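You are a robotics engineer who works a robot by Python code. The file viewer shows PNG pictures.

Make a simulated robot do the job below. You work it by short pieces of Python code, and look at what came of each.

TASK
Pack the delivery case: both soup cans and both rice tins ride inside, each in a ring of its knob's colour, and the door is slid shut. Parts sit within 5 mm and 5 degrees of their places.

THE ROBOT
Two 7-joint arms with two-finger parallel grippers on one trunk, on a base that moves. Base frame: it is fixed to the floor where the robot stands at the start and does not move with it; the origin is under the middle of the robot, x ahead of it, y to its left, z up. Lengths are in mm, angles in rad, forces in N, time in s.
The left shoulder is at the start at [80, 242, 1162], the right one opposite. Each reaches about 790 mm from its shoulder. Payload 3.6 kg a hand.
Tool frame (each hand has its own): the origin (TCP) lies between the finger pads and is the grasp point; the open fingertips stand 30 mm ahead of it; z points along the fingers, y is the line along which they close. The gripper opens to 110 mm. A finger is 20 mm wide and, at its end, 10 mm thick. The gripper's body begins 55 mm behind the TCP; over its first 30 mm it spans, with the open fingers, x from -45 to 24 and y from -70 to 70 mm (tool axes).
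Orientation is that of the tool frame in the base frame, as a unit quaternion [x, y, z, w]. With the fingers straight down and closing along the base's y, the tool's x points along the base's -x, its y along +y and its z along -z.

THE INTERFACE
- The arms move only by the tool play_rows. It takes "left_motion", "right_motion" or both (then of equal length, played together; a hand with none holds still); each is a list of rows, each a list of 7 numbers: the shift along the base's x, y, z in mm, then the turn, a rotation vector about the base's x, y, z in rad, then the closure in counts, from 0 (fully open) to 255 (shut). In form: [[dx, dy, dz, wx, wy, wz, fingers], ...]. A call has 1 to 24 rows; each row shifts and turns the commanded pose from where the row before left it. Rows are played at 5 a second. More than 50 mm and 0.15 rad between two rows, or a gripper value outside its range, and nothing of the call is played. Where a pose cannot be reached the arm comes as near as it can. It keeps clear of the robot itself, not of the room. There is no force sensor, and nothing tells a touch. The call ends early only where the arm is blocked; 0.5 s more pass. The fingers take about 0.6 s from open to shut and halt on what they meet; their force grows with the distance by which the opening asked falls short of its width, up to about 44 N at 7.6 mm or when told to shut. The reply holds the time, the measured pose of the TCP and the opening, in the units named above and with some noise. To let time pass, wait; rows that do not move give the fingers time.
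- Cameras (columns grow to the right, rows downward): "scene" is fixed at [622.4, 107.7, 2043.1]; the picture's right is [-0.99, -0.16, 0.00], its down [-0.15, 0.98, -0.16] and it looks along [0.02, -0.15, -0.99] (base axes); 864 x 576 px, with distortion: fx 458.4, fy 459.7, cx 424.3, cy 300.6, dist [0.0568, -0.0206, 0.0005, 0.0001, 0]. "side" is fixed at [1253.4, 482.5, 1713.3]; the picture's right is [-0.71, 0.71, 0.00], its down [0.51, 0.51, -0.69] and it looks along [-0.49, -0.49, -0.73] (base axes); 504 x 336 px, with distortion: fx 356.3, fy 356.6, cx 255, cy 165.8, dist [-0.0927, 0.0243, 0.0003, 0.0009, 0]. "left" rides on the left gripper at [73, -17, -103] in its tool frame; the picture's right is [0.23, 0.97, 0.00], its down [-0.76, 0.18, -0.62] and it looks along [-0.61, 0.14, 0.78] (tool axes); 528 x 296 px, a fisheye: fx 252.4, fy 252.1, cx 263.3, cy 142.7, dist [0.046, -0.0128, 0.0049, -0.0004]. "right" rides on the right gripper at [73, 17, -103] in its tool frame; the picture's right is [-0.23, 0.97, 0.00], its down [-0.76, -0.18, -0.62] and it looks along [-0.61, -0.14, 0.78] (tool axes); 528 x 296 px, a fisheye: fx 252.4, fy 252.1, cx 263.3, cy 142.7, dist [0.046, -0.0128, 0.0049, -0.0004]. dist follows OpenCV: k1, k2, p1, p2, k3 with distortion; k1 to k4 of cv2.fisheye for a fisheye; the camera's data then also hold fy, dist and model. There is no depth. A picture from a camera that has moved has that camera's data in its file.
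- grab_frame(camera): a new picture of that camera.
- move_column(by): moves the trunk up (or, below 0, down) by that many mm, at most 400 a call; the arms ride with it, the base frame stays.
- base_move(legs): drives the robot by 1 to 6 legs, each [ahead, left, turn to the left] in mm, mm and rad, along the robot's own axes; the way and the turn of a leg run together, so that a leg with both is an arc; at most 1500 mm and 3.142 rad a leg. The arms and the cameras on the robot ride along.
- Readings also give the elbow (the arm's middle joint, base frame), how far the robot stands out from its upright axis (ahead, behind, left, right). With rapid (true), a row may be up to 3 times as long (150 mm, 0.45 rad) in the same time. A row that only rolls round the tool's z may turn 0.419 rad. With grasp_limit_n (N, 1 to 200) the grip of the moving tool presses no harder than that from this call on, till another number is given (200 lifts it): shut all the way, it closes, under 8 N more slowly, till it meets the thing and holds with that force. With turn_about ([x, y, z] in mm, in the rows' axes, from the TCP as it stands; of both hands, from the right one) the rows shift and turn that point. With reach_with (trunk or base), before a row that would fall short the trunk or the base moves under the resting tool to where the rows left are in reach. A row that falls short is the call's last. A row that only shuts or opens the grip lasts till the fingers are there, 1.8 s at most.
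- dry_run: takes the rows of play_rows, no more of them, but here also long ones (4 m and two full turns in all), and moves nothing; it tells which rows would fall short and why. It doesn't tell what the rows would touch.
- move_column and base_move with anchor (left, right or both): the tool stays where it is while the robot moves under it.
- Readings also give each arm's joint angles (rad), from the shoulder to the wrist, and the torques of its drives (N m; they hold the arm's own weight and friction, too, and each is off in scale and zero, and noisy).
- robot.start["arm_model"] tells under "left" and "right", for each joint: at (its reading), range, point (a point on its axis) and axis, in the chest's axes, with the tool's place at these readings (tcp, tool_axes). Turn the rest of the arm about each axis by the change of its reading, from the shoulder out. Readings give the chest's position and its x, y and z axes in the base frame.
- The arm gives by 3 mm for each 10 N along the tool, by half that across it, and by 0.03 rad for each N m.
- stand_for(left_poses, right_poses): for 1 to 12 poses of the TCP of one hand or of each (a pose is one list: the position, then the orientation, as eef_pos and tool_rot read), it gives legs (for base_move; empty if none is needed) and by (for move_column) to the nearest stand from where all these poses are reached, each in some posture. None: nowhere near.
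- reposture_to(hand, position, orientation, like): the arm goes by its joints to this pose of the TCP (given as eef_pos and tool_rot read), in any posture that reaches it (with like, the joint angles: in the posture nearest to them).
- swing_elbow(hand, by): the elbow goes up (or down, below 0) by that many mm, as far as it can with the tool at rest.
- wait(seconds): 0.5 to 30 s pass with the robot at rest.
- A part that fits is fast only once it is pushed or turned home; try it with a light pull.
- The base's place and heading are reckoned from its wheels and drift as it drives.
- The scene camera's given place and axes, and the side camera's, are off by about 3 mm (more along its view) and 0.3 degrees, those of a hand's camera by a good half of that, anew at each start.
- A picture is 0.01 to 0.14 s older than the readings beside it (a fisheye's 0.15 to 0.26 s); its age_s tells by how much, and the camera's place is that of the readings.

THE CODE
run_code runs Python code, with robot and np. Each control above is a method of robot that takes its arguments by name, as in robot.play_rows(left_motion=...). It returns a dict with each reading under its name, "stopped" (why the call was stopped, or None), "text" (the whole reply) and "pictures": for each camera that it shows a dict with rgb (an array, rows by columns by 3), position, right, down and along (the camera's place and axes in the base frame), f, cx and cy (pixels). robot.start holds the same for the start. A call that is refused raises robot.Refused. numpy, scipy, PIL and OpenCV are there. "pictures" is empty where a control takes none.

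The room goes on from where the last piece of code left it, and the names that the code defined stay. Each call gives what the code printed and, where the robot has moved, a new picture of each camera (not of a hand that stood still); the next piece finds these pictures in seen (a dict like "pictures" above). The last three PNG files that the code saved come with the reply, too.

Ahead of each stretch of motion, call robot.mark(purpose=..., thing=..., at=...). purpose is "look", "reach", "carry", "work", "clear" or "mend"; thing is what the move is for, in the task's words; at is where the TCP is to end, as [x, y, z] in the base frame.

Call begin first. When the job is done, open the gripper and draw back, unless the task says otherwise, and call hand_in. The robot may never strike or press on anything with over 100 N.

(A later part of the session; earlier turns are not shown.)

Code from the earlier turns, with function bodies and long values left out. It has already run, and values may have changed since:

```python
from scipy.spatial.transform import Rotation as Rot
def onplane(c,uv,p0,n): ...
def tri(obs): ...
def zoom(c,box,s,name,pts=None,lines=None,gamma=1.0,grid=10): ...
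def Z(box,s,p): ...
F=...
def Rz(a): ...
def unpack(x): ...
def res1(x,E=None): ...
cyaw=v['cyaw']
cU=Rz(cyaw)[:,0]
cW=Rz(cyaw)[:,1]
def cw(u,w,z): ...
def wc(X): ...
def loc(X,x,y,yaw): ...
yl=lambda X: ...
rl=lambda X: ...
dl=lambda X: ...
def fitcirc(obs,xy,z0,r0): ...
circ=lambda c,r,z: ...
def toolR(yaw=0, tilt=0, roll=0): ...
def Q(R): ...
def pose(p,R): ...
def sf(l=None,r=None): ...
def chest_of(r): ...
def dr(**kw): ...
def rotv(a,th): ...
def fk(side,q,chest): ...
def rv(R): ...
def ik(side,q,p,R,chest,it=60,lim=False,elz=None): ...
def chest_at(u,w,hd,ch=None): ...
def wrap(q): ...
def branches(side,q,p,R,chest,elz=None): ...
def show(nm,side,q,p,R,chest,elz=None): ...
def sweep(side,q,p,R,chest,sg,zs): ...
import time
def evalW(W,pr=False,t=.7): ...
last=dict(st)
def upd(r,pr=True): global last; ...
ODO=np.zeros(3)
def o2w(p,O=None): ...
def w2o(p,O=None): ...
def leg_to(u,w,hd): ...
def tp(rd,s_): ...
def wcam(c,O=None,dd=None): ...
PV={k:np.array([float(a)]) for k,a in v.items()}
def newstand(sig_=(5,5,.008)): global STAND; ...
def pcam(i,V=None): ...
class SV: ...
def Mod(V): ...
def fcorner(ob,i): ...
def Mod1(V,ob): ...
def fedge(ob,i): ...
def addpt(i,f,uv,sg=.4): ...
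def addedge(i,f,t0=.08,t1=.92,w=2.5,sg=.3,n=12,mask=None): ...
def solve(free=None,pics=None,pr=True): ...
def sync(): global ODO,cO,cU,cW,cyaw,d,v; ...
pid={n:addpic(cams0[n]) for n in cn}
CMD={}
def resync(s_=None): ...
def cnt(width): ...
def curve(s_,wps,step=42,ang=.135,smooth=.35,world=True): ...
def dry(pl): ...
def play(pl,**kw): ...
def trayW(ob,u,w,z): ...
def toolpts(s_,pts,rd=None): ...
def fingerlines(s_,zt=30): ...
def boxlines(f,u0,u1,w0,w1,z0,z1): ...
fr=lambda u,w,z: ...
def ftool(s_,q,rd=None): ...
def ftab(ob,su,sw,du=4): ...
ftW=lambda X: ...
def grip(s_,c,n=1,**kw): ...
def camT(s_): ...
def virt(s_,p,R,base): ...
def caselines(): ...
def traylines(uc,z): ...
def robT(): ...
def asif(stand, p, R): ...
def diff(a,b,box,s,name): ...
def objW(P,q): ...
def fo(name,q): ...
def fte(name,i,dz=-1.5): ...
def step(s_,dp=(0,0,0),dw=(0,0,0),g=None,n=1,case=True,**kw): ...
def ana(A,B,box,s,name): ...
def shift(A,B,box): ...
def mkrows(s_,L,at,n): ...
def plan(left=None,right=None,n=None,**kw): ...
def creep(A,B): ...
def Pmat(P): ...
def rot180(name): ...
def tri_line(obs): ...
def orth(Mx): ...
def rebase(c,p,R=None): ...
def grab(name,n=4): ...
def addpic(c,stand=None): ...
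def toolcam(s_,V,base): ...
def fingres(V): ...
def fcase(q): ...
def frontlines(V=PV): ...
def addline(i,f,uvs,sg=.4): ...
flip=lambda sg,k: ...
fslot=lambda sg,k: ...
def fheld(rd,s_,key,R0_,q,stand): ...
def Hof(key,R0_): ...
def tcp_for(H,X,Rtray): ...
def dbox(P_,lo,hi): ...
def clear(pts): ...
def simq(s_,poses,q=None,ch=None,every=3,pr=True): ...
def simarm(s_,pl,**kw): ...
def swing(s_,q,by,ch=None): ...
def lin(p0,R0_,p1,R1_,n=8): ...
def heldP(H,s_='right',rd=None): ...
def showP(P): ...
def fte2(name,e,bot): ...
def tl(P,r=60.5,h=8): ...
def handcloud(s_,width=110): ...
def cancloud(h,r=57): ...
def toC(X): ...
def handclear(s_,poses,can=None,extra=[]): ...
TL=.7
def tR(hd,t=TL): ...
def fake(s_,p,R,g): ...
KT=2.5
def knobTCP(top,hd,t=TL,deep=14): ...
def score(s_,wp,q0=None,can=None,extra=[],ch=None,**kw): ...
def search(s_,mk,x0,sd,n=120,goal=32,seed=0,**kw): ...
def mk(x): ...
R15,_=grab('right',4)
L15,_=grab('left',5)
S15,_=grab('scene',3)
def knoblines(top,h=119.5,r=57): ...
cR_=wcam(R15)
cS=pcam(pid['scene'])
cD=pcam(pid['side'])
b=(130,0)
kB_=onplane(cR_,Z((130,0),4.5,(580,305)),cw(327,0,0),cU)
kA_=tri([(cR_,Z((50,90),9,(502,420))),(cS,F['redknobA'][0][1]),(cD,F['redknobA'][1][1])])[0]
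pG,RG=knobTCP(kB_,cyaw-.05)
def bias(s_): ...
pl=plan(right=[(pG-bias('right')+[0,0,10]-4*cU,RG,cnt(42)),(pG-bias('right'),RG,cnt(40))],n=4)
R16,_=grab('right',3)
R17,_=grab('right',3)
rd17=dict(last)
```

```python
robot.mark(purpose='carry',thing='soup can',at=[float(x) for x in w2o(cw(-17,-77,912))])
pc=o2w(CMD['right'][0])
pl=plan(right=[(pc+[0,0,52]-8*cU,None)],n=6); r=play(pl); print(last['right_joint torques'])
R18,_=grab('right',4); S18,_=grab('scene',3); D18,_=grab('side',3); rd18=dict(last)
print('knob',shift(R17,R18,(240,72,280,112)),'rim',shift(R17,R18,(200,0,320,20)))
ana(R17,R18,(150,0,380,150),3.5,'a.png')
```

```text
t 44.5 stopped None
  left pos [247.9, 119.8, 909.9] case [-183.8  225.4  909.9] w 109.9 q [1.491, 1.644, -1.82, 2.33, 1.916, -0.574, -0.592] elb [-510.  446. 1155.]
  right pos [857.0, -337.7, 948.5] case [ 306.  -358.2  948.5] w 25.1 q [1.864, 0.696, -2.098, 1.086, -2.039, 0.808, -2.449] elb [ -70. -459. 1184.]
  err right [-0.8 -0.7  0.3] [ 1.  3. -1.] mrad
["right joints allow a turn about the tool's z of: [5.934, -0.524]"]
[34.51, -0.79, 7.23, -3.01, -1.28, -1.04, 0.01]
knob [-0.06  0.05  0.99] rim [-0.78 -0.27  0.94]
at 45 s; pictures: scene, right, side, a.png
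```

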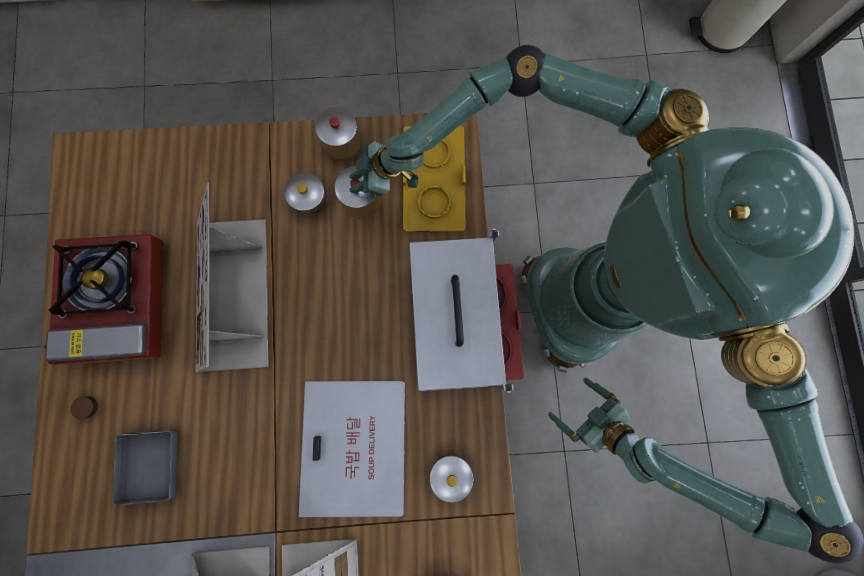

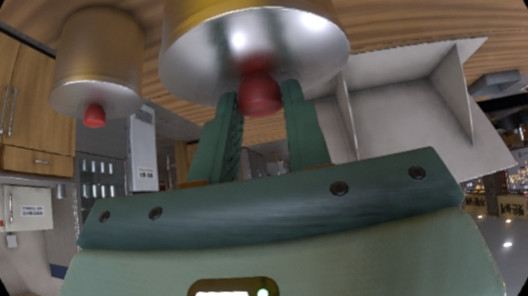

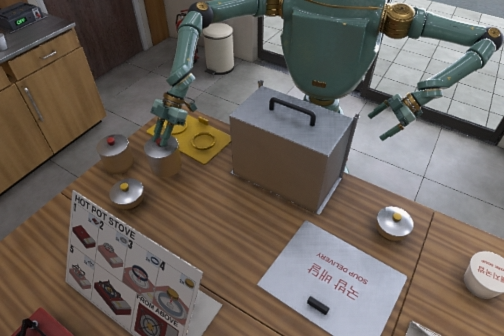

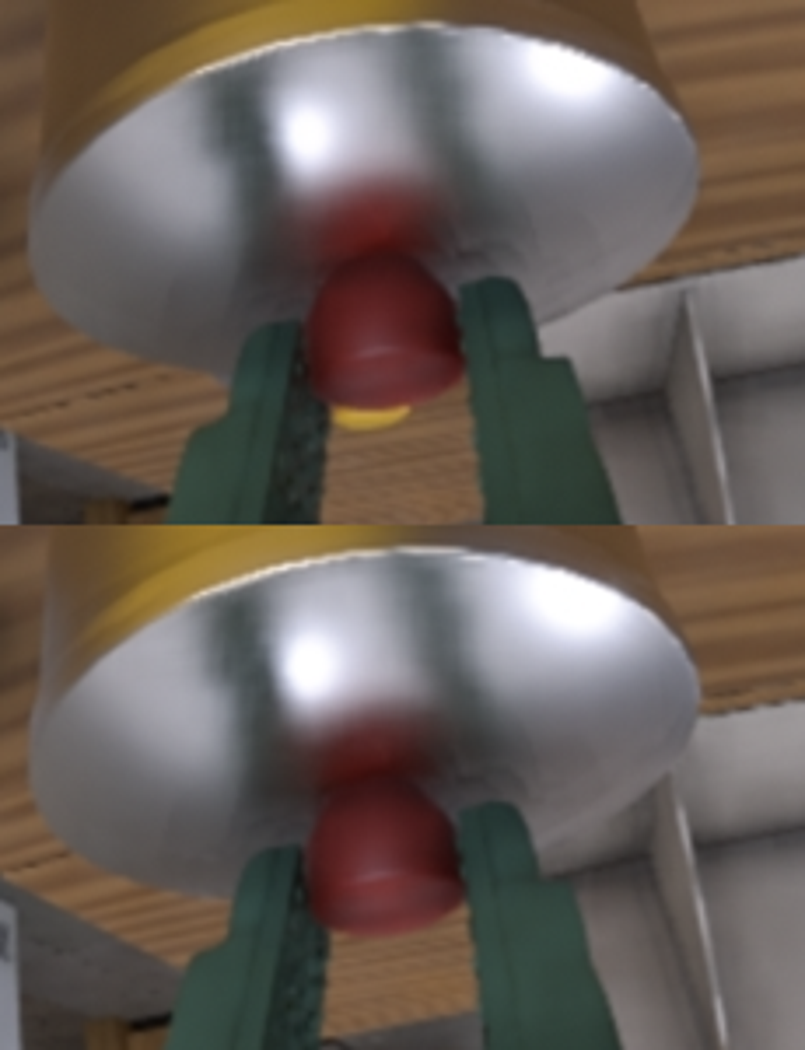

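```python
iS=addpic(S15); iL=addpic(L15); b=(160,15)
PV['Pr4']=np.r_[cw(-3,0,778),0,-.025,cyaw]
addline(iL,fte2('Pr4',0,1),[Z(b,7,p) for p in[(130,340),(330,254),(560,173),(880,65)]],.5)
addline(iL,fte2('Pr4',0,0),[Z(b,7,p) for p in[(560,197),(700,146),(880,88)]],.7)
addline(iL,fte2('Pr4',1,1),[Z(b,7,p) for p in[(1010,80),(1110,180),(1200,285)]],.5)
addline(iL,fte2('Pr4',2,0),[Z(b,7,p) for p in[(680,570),(960,542),(1180,525)]],.5)
addline(iL,fte2('Pr4',3,0),[Z(b,7,p) for p in[(115,435),(220,481)]],.7)
for e,a_,b_ in[(1,.05,.45),(0,.05,.38),(0,.62,.95),(3,.55,.95)]: print(addedge(iS,fte('Pr4',e),a_,b_,w=2.5),end=' ')
addline(iL,flip(1,'lipo'),[Z(b,7,p) for p in[(1293,245),(1277,470),(1255,690)]]); addline(iL,flip(1,'lipi'),[Z(b,7,p) for p in[(1237,260),(1216,470),(1196,690)]])
addline(iL,fslot(-1,'zlo'),[Z(b,7,p) for p in[(560,610),(680,660)]])
_=solve(free=['Pr4','pn%d'%iL],pics=[iS,iL]); showP(PV['Pr4'])
zoom(pcam(iL),(160,15,350,115),7,'a.png',gamma=.7,lines=tl(PV['Pr4'],61,8))
p,R=tp(rd17,'right'); Rw=Rz(ODO[2])@R; kt=Rw.T@(kB_-o2w(p)); print('knob in tool',kt); kt[1]=0
CANH=(kt,Rw.T@np.array([0,0,1.]))
def canlines(rd,s_,C_,h=122,r=56.5,rb=55):
    p,R=tp(rd,s_); Rw=Rz(ODO[2])@R; top=o2w(p)+Rw@C_[0]; ax=Rw@C_[1]; e1=np.cross(ax,[0,1,0]); e1/=np.linalg.norm(e1); e2=np.cross(ax,e1)
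    return [[top-dz*ax+rr*(np.cos(a)*e1+np.sin(a)*e2) for a in np.linspace(0,2*np.pi,37)] for rr,dz in((13,0),(r,24),(rb,h))]
zoom(wcam(R18),(140,0,380,150),5,'b.png',gamma=.8,lines=canlines(rd18,'right',CANH))
zoom(wcam(D18),(135,115,200,190),12,'c.png',gamma=.7,lines=canlines(rd18,'right',CANH))
```

```text
7 12 12 7 cost 13.9 n 85
Pr4 [472.1337 -60.1874 776.5251  -0.0008  -0.024    0.216 ] +- [0.408 0.509 0.658 0.004 0.006 0.004] | 
case [ -4.9   0.6 776.5] roll,pitch,yaw mrad [ -1. -24.  -3.]
knob in tool [-1.51 -2.4  20.72]
at 45 s; pictures: a.png, b.png, c.png
```

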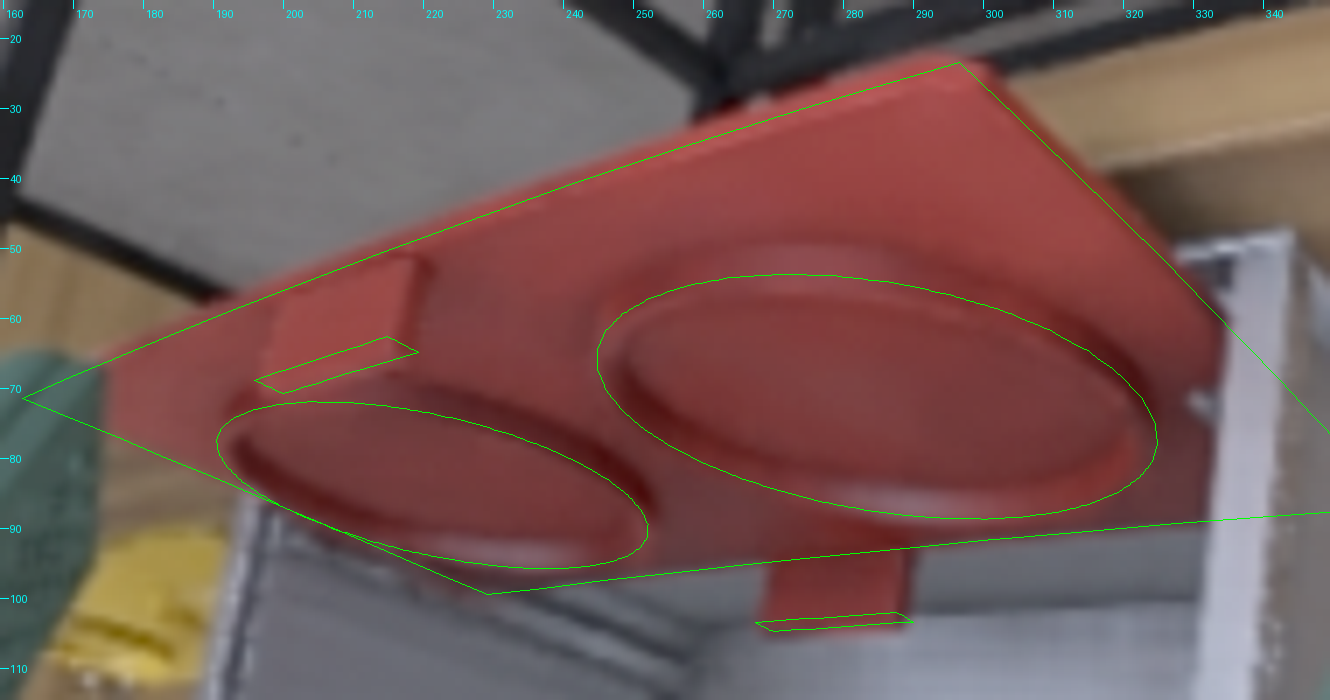

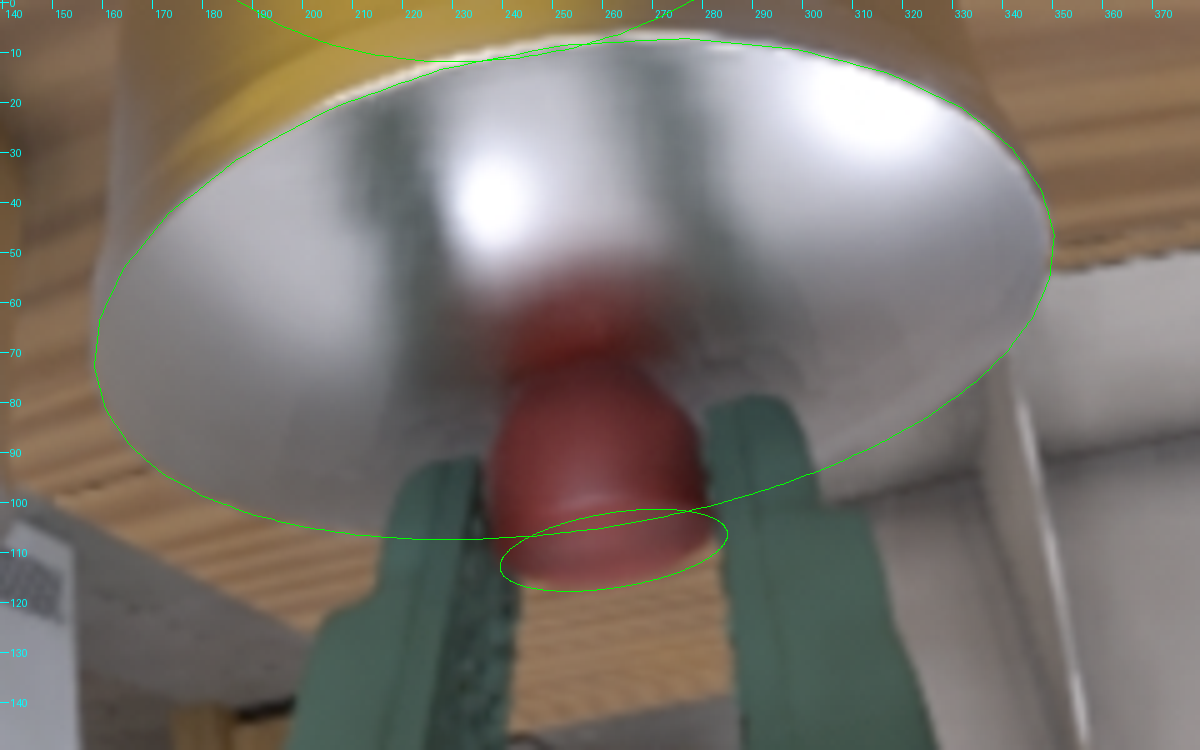

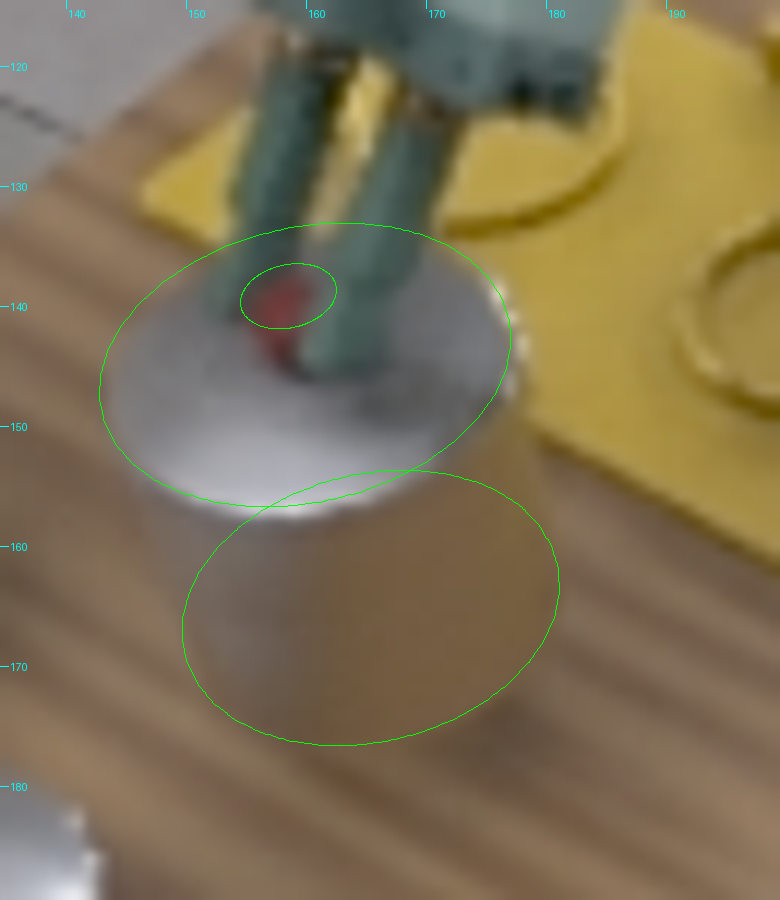

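```python
def canTCP(C_,bottom,hd,h=122,pitch=0):
    # tool pose that puts the held can's bottom centre at 'bottom', upright, hand heading hd (case frame)
    R=toolR(cyaw+hd,TL); ax=R@C_[1]; want=Rz(cyaw)@np.array([np.sin(pitch),0,np.cos(pitch)])
    R=Rot.from_rotvec(np.cross(ax,want)).as_matrix()@R
    return np.array(bottom)+h*want-R@C_[0],R
ringR=objW(PV['Pr4'],[0,-77,0]); ringL=objW(PV['Pr4'],[0,77,0]); print(wc(ringR),wc(ringL))
def mk(x):
    return [canTCP(CANH,cw(*x[0:3]),x[3]),canTCP(CANH,cw(*x[4:7]),x[7]),canTCP(CANH,cw(*x[8:11]),x[11]),canTCP(CANH,ringR+[0,0,18],x[12],pitch=-.02)]
low=[([-100,-165,755],[90,165,788]),([15,-600,755],[205,-265,786])]
t0=time.time()
xa=search('right',mk,[20,-300,825,-.6,-95,-215,820,-.6,-80,-115,818,-.2,.1],[25,20,8,.15,15,20,8,.15,15,15,6,.15,.12],n=220,goal=26,can=(CANH[0],122),smooth=.5)
pl=plan(right=mk(xa),step=34,ang=.12,smooth=.5); print(dry(pl)); q1=simarm('right',pl,every=3); print(handclear('right',pl['right'][1],can=(CANH[0],122)))
```

```text
[ -5.14 -76.35 776.58] [ -4.64  77.65 776.47]
[22.34, -324.28, 822.64, -0.5, -103.58, -245.51, 803.64, -0.87, -131.75, -84.83, 809.53, -0.38, -0.27] {'L': np.float64(17.4), 'mm': np.float64(0.06), 'cl': np.float64(73.0), 'hc': np.float64(26.0), 'em': np.float64(0.0), 'q': array([ 1.95,  0.08, -2.07,  1.99, -2.7 ,  1.94, -1.31])}
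25 rows (thinned): right hand would fall short: row 17, 18, 19 (row 17: the arm would meet the robot's body; short by 24.0 mm and 0.07 rad; another posture of the arm reaches the last pose; with reach_with the robot looks for a place from which the rows are in reach)
2 [ 1.98  0.8  -2.19  1.45 -2.33  0.96 -2.09] 0 tcp [ 250. -350.  950.] elb [ -87. -493. 1204.] clear [294. 307. 143. 131.]
5 [ 2.11  0.9  -2.28  1.9  -2.62  1.3  -1.76] 0 tcp [ 153. -337.  954.] elb [-109. -520. 1224.] clear [317. 345.  96.  84.]
8 [ 2.19  0.89 -2.34  2.25 -2.78  1.66 -1.52] 0 tcp [  56. -323.  957.] elb [-114. -521. 1239.] clear [321. 353.  77.  65.]
11 [ 2.13  0.67 -2.28  2.44 -2.78  2.02 -1.2 ] 0 tcp [ -32. -288.  953.] elb [ -79. -460. 1245.] clear [289. 299.  98.  86.]
14 [ 1.96  0.34 -2.08  2.39 -2.63  2.31 -0.89] 0 tcp [-102. -227.  943.] elb [ -47. -355. 1216.] clear [201. 196. 116. 128.]
17 [ 1.94  0.04 -2.    2.31 -2.62  2.3  -0.96] 0 tcp [-133. -139.  944.] elb [ -56. -259. 1216.] clear [149. 144. 129. 194.]
20 [ 1.96 -0.03 -2.01  2.16 -2.66  2.15 -1.14] 0 tcp [-103.  -81.  941.] elb [ -62. -240. 1222.] clear [149. 144. 129. 177.]
23 [ 1.95  0.08 -2.06  2.01 -2.7   1.96 -1.29] 0 tcp [-30. -73. 932.] elb [ -53. -272. 1217.] clear [153. 148.  97. 108.]
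24 [ 1.95  0.09 -2.06  1.99 -2.7   1.94 -1.31] 0 tcp [-22. -72. 931.] elb [ -52. -275. 1216.] clear [154. 149.  93. 100.]
worst clearance 65.0 joint margin 0.06
[[103.  96.  89.  81.  73.  65.  57.  48.  36.  28.  27.  26.  26.  33.  47.  71.  87.  94. 102. 101.  92.  71.  47.  33.  27.]
 [160. 149. 133. 119. 111. 107. 103.  99.  95.  85.  71.  57.  47.  42.  42.  43.  46.  53.  59.  58.  52.  38.  28.  27.  27.]]
at 45 s; pictures: scene, side
```

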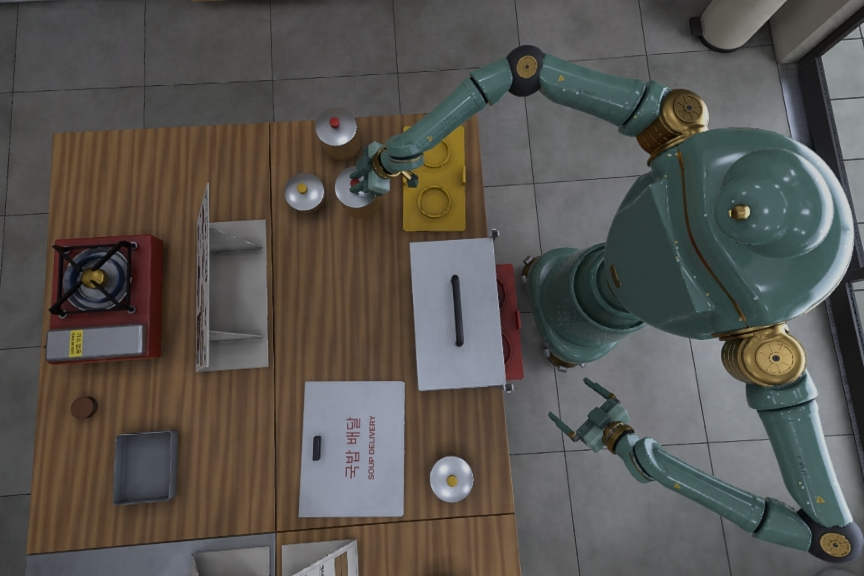

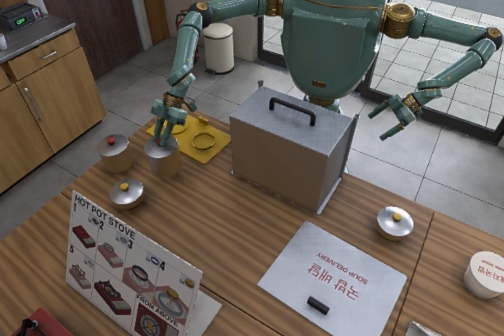

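```python
def bodyclear(s_,poses,ch=None):
    cp,cR2=chest_of(last) if ch is None else ch; x,y,h=last['robot x, y, heading']
    h=np.arctan2(cR2[1,0],cR2[0,0]); b=cp-Rz(h)@[60.7,0,0]; b[2]=0; out=[]
    for x in poses:
        P_=(x[0]+handcloud(s_,40)@x[1].T-b)@Rz(h)
        out.append(dbox(P_,[-100,-110,800],[160,110,1300]).min())
    return np.round(out)
print(bodyclear('right',pl['right'][1]))
_score=score
def score(s_,wp,q0=None,can=None,extra=[],ch=None,bmin=62,**kw):
    o=_score(s_,wp,q0=q0,can=can,extra=extra,ch=ch,**kw)
    L,at=curve(s_,wp,**kw); rows,poses=mkrows(s_,L,at,int(np.ceil(L))+1); o['body']=bodyclear(s_,poses,ch).min(); o['em']+=max(0,bmin-o['body']); return o
xb=search('right',mk,[22,-324,815,-.5,-95,-240,808,-.87,-90,-110,808,-.5,-.2],[25,20,4,.15,15,20,4,.15,15,15,3,.15,.12],n=260,goal=24,can=(CANH[0],122),smooth=.5)
pl=plan(right=mk(xb),step=36,ang=.12,smooth=.5); print(dry(pl)); q1=simarm('right',pl,every=3); print(handclear('right',pl['right'][1],can=(CANH[0],122))); print(bodyclear('right',pl['right'][1]))
```

```text
[451. 431. 402. 368. 335. 303. 270. 238. 207. 177. 149. 120.  96.  84.  80.  59.  45.  35.  32.  39.  58.  84. 109. 126. 133.]
[69.31, -374.78, 823.01, -0.62, -100.63, -259.9, 801.83, -1.02, -93.81, -96.54, 816.12, -0.57, -0.47] {'L': np.float64(16.8), 'mm': np.float64(0.11), 'cl': np.float64(69.0), 'hc': np.float64(24.0), 'em': np.float64(0.0), 'q': array([ 1.94,  0.02, -2.06,  1.88, -2.61,  2.02, -1.24]), 'body': np.float64(75.0)}
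23 rows: every row is in reach
2 [ 1.99  0.81 -2.2   1.46 -2.35  0.99 -2.05] 0 tcp [ 247. -360.  951.] elb [ -89. -496. 1206.] clear [296. 311. 146. 134.]
5 [ 2.15  0.93 -2.31  1.92 -2.64  1.4  -1.7 ] 0 tcp [ 143. -363.  956.] elb [-116. -528. 1227.] clear [322. 354. 106.  94.]
8 [ 2.21  0.9  -2.37  2.25 -2.75  1.79 -1.43] 0 tcp [  44. -353.  957.] elb [-117. -524. 1241.] clear [324. 358.  81.  69.]
11 [ 2.09  0.64 -2.25  2.38 -2.69  2.11 -1.07] 0 tcp [ -41. -296.  947.] elb [ -73. -448. 1239.] clear [278. 285.  84.  72.]
14 [ 1.95  0.33 -2.07  2.34 -2.57  2.32 -0.83] 0 tcp [-104. -226.  941.] elb [ -46. -351. 1213.] clear [196. 191. 110. 122.]
17 [ 1.97  0.05 -1.99  2.17 -2.55  2.27 -0.99] 0 tcp [-106. -125.  949.] elb [ -56. -263. 1223.] clear [156. 151. 126. 163.]
20 [ 1.96  0.01 -2.03  1.95 -2.6   2.09 -1.19] 0 tcp [-47. -76. 938.] elb [ -58. -251. 1219.] clear [149. 144. 107. 116.]
22 [ 1.94  0.02 -2.05  1.88 -2.62  2.02 -1.24] 0 tcp [-21. -70. 931.] elb [ -56. -256. 1214.] clear [145. 140.  94.  91.]
worst clearance 62.0 joint margin 0.11
[[104.  99.  95.  90.  86.  83.  74.  68.  57.  38.  23.  24.  30.  33.  43.  58.  69.  71.  72.  56.  39.  28.  24.]
 [161. 153. 141. 135. 133. 135. 138. 136. 127. 107.  86.  69.  58.  52.  44.  33.  28.  30.  32.  28.  24.  26.  27.]]
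[451. 430. 400. 366. 334. 302. 272. 242. 214. 182. 153. 128. 111.  99.  86.  82.  77.  74.  80. 100. 124. 140. 147.]
at 45 s; pictures: scene, side
```

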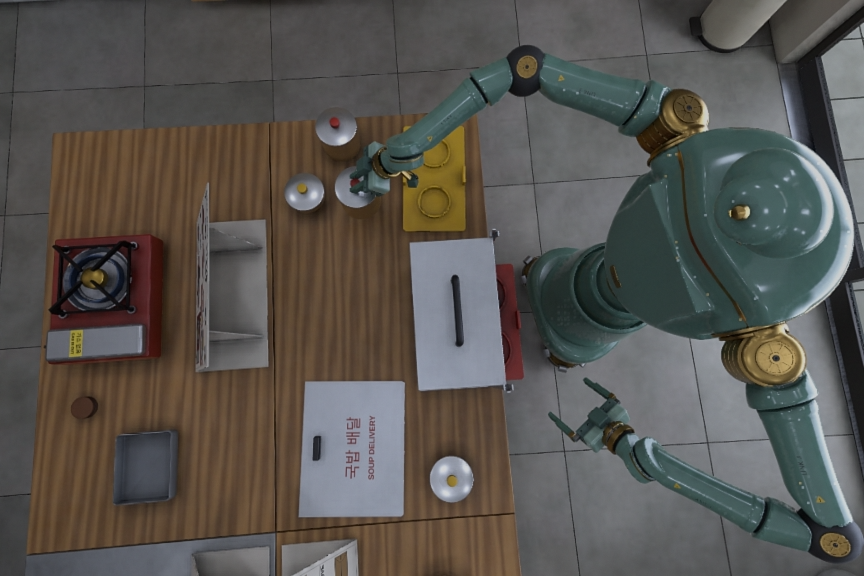

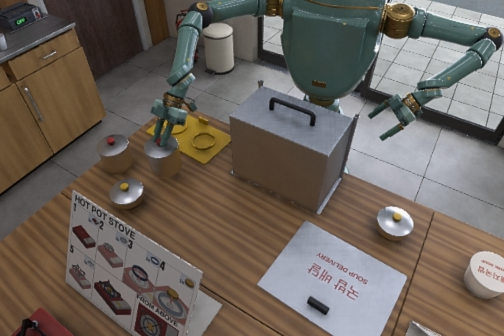

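```python
pl=plan(right=mk(xb),step=36,ang=.12,smooth=.5,n=24); r=play(pl); print(last['right_joint torques'])
R19,_=grab('right',4); L19,_=grab('left',5); S19,_=grab('scene',3); rd19=dict(last)
print('knob',shift(R18,R19,(240,72,280,112)),'rim',shift(R18,R19,(200,0,320,20)))
zoom(wcam(L19),(160,35,300,170),7.5,'a.png',gamma=.7,lines=tl(PV['Pr4'],61,8)[1:3]+canlines(rd19,'right',CANH))
zoom(wcam(L19),(160,35,300,170),7.5,'b.png',gamma=.7)
zoom(wcam(R19),(140,0,380,150),5,'c.png',gamma=.8,lines=canlines(rd19,'right',CANH))
```

```text
t 50.3 stopped None
  left pos [247.4, 120.1, 909.7] case [-184.2  225.8  909.7] w 109.9 q [1.492, 1.646, -1.82, 2.33, 1.918, -0.576, -0.59] elb [-511.  446. 1157.]
  right pos [474.3, -132.8, 928.3] case [-20.4 -71.9 928.3] w 25.1 q [1.967, 0.016, -2.08, 1.894, -2.578, 1.979, -1.199] elb [ -58. -255. 1220.]
  err right [ 0.9 -2.  -2.8] [ 2. -1. -2.] mrad
["right joints allow a turn about the tool's z of: [4.363, -2.094]"]
[24.77, 1.05, 6.51, -1.69, -1.45, 0.57, 0.02]
knob [-1.54 -4.18  0.81] rim [ 8.67 -3.25  0.26]
at 50 s; pictures: scene, right, side, a.png, b.png, c.png
```

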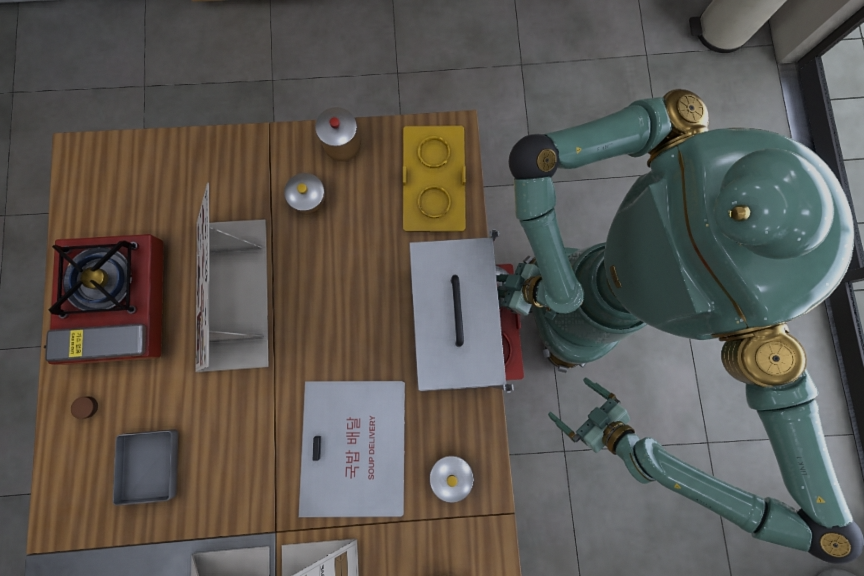

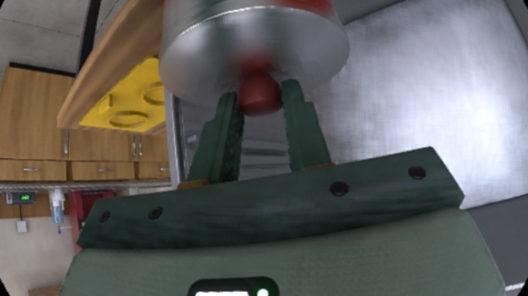

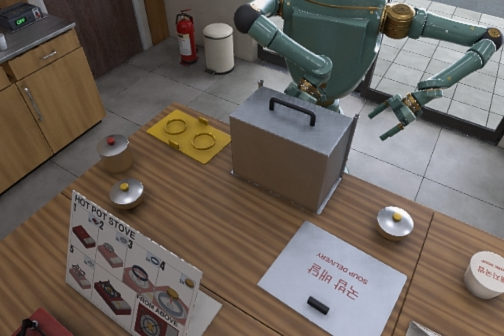

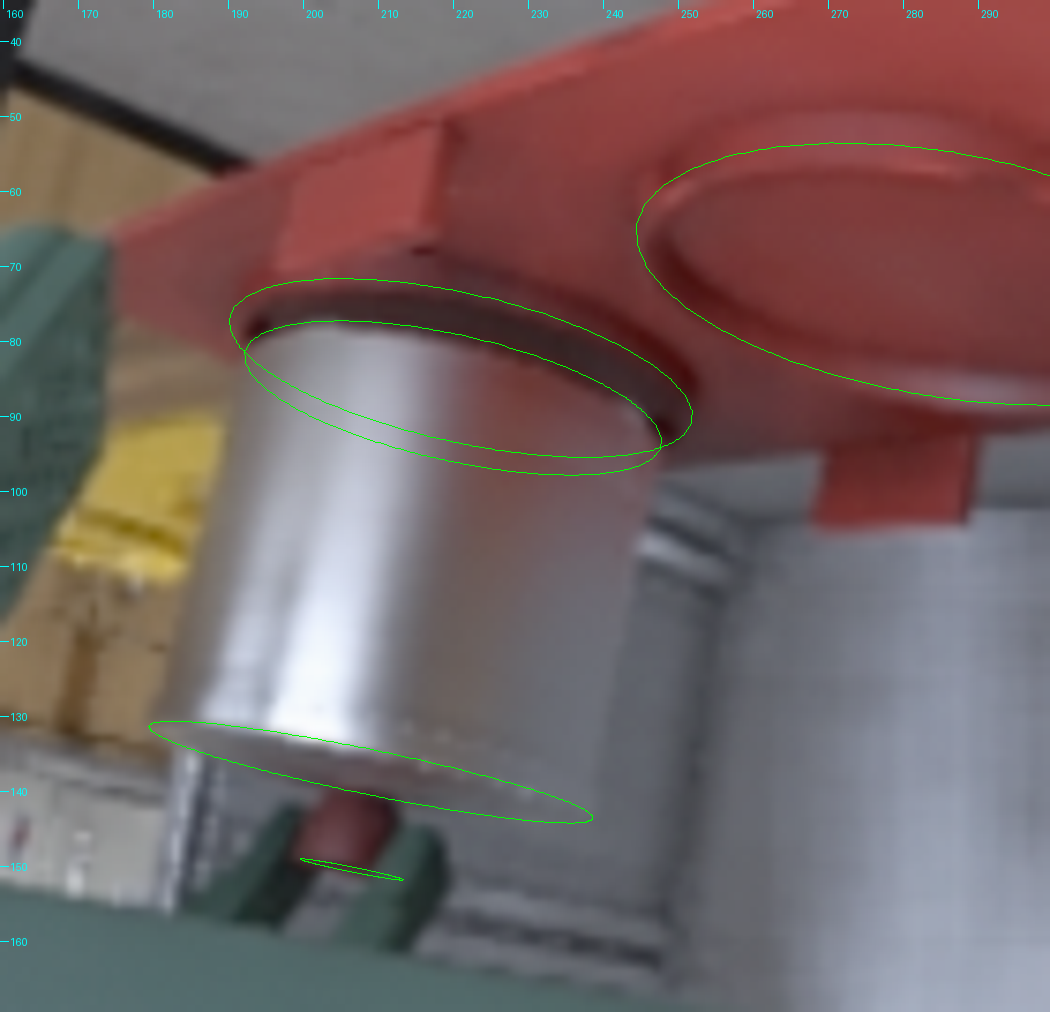

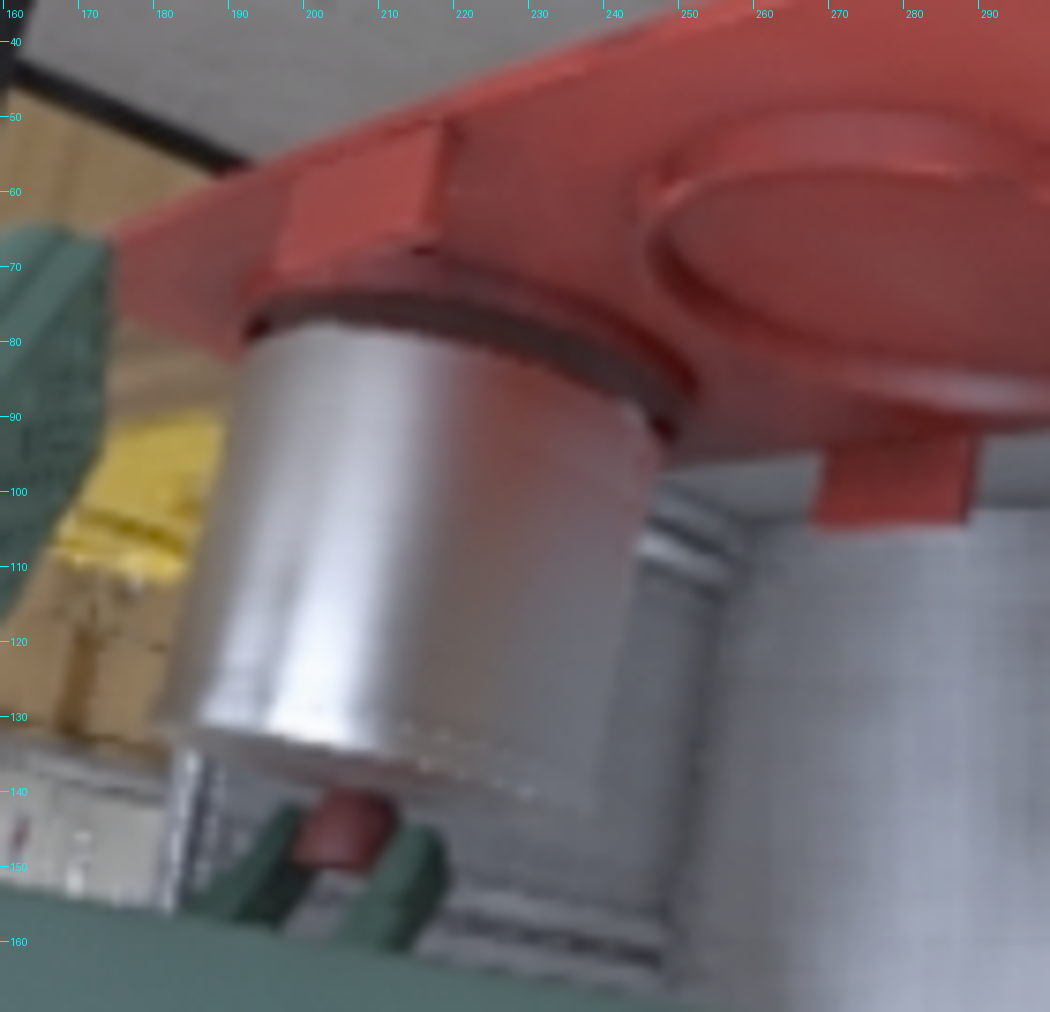

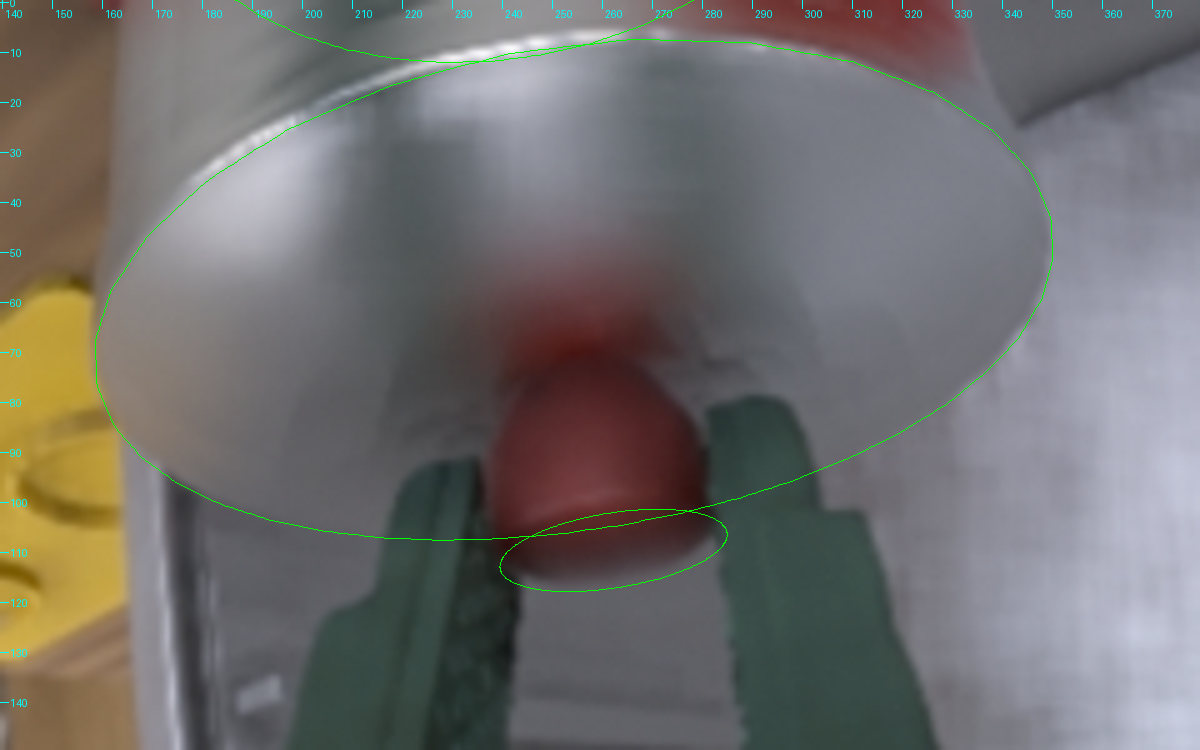

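```python
def canbottom(C_,h,s_='right'):
    p,R=tp(last,s_); Rw=Rz(ODO[2])@R; return o2w(p)+Rw@(C_[0]-h*C_[1])
e=wc(ringR)-wc(canbottom(CANH,122)); print(e)
pc=o2w(CMD['right'][0]); lat=e[0]*cU+e[1]*cW
pl=plan(right=[(pc+lat+[0,0,-4],None),(pc+lat+[0,0,e[2]-3],None)],n=5); r=play(pl); print(last['right_joint torques'],wc(canbottom(CANH,122)))
L20,_=grab('left',5); rd20=dict(last)
zoom(wcam(L20),(160,35,300,170),7.5,'b.png',gamma=.7)
```

```text
[ -0.64   1.92 -15.19]
t 51.5 stopped None
  left pos [246.5, 119.9, 911.2] case [-185.1  225.8  911.2] w 109.9 q [1.492, 1.646, -1.82, 2.33, 1.918, -0.576, -0.59] elb [-511.  446. 1157.]
  right pos [472.3, -129.9, 916.4] case [-21.7 -68.7 916.4] w 25.1 q [1.937, -0.01, -2.103, 1.861, -2.592, 1.967, -1.185] elb [ -58. -247. 1208.]
  err right [-0.  -0.9  3.5] [ 0. -9. -4.] mrad
["right joints allow a turn about the tool's z of: [4.363, -2.269]"]
[15.75, -0.83, 5.16, -0.25, 0.29, -0.05, 0.11] [ -4.82 -75.57 780.02]
at 52 s; pictures: scene, right, side, b.png
```

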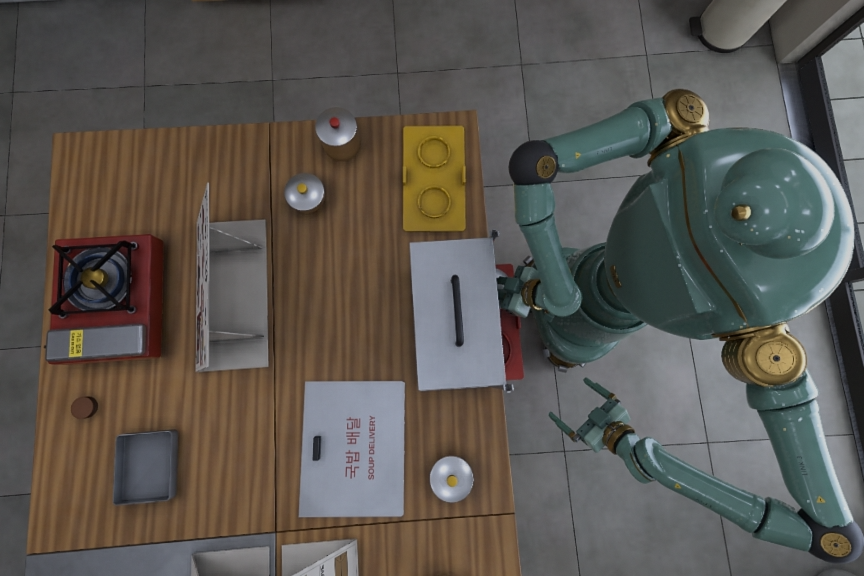

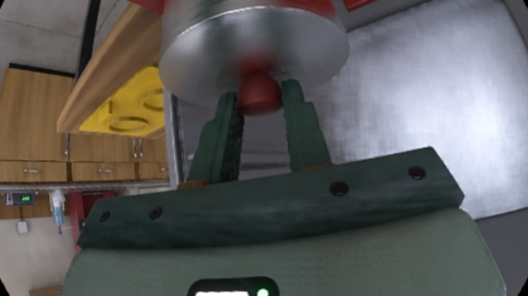

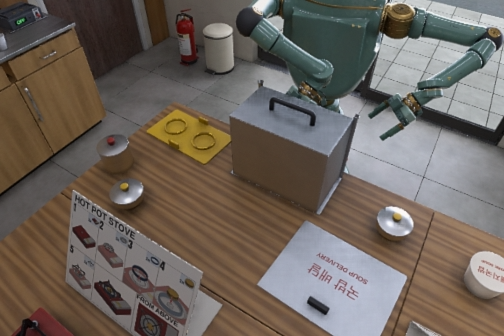

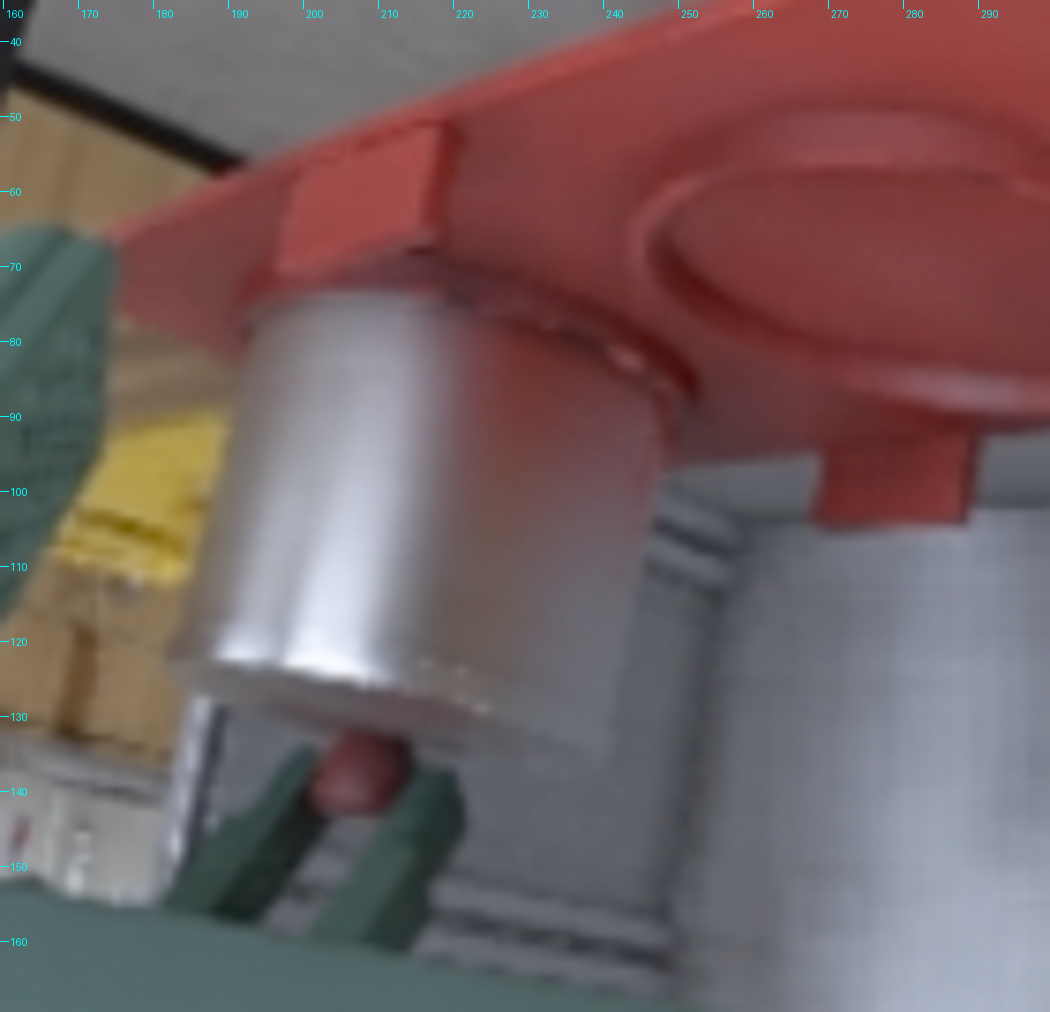

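```python
robot.mark(purpose='clear',thing='soup can',at=[float(x) for x in w2o(cw(-90,-90,960))])
grip('right',cnt(48)); print(last['right_joint torques'])
L21,_=grab('left',5); R21,_=grab('right',3); rd21=dict(last)
diff(L20,L21,(170,55,265,155),4.5,'a.png')
print(shift(L20,L21,(186,112,225,134)))
kt=onplane(wcam(L21),Z((160,35),7.5,(358,812)),ringR,[cU[0]*.67-cW[0]*.74,cU[1]*.67-cW[1]*.74,0]); print(wc(kt))
zoom(wcam(R21),(140,0,380,150),5,'c.png',gamma=.8,lines=knoblines(objW(PV['Pr4'],[0,-77,123.5]),122))
```

```text
t 52.1 stopped None
  left pos [246.2, 120.1, 911.0] case [-185.3  226.   911. ] w 109.9 q [1.492, 1.646, -1.82, 2.33, 1.918, -0.576, -0.59] elb [-511.  446. 1157.]
  right pos [471.2, -130.2, 912.7] case [-22.8 -68.7 912.7] w 48.2 q [1.93, -0.009, -2.103, 1.861, -2.592, 1.96, -1.187] elb [ -57. -245. 1206.]
[18.81, 0.68, 5.11, -0.74, -0.52, 0.16, 0.07]
[0.66 0.15 0.99]
[ -8.79 -79.66 900.82]
at 52 s; pictures: scene, right, side, a.png, c.png
```

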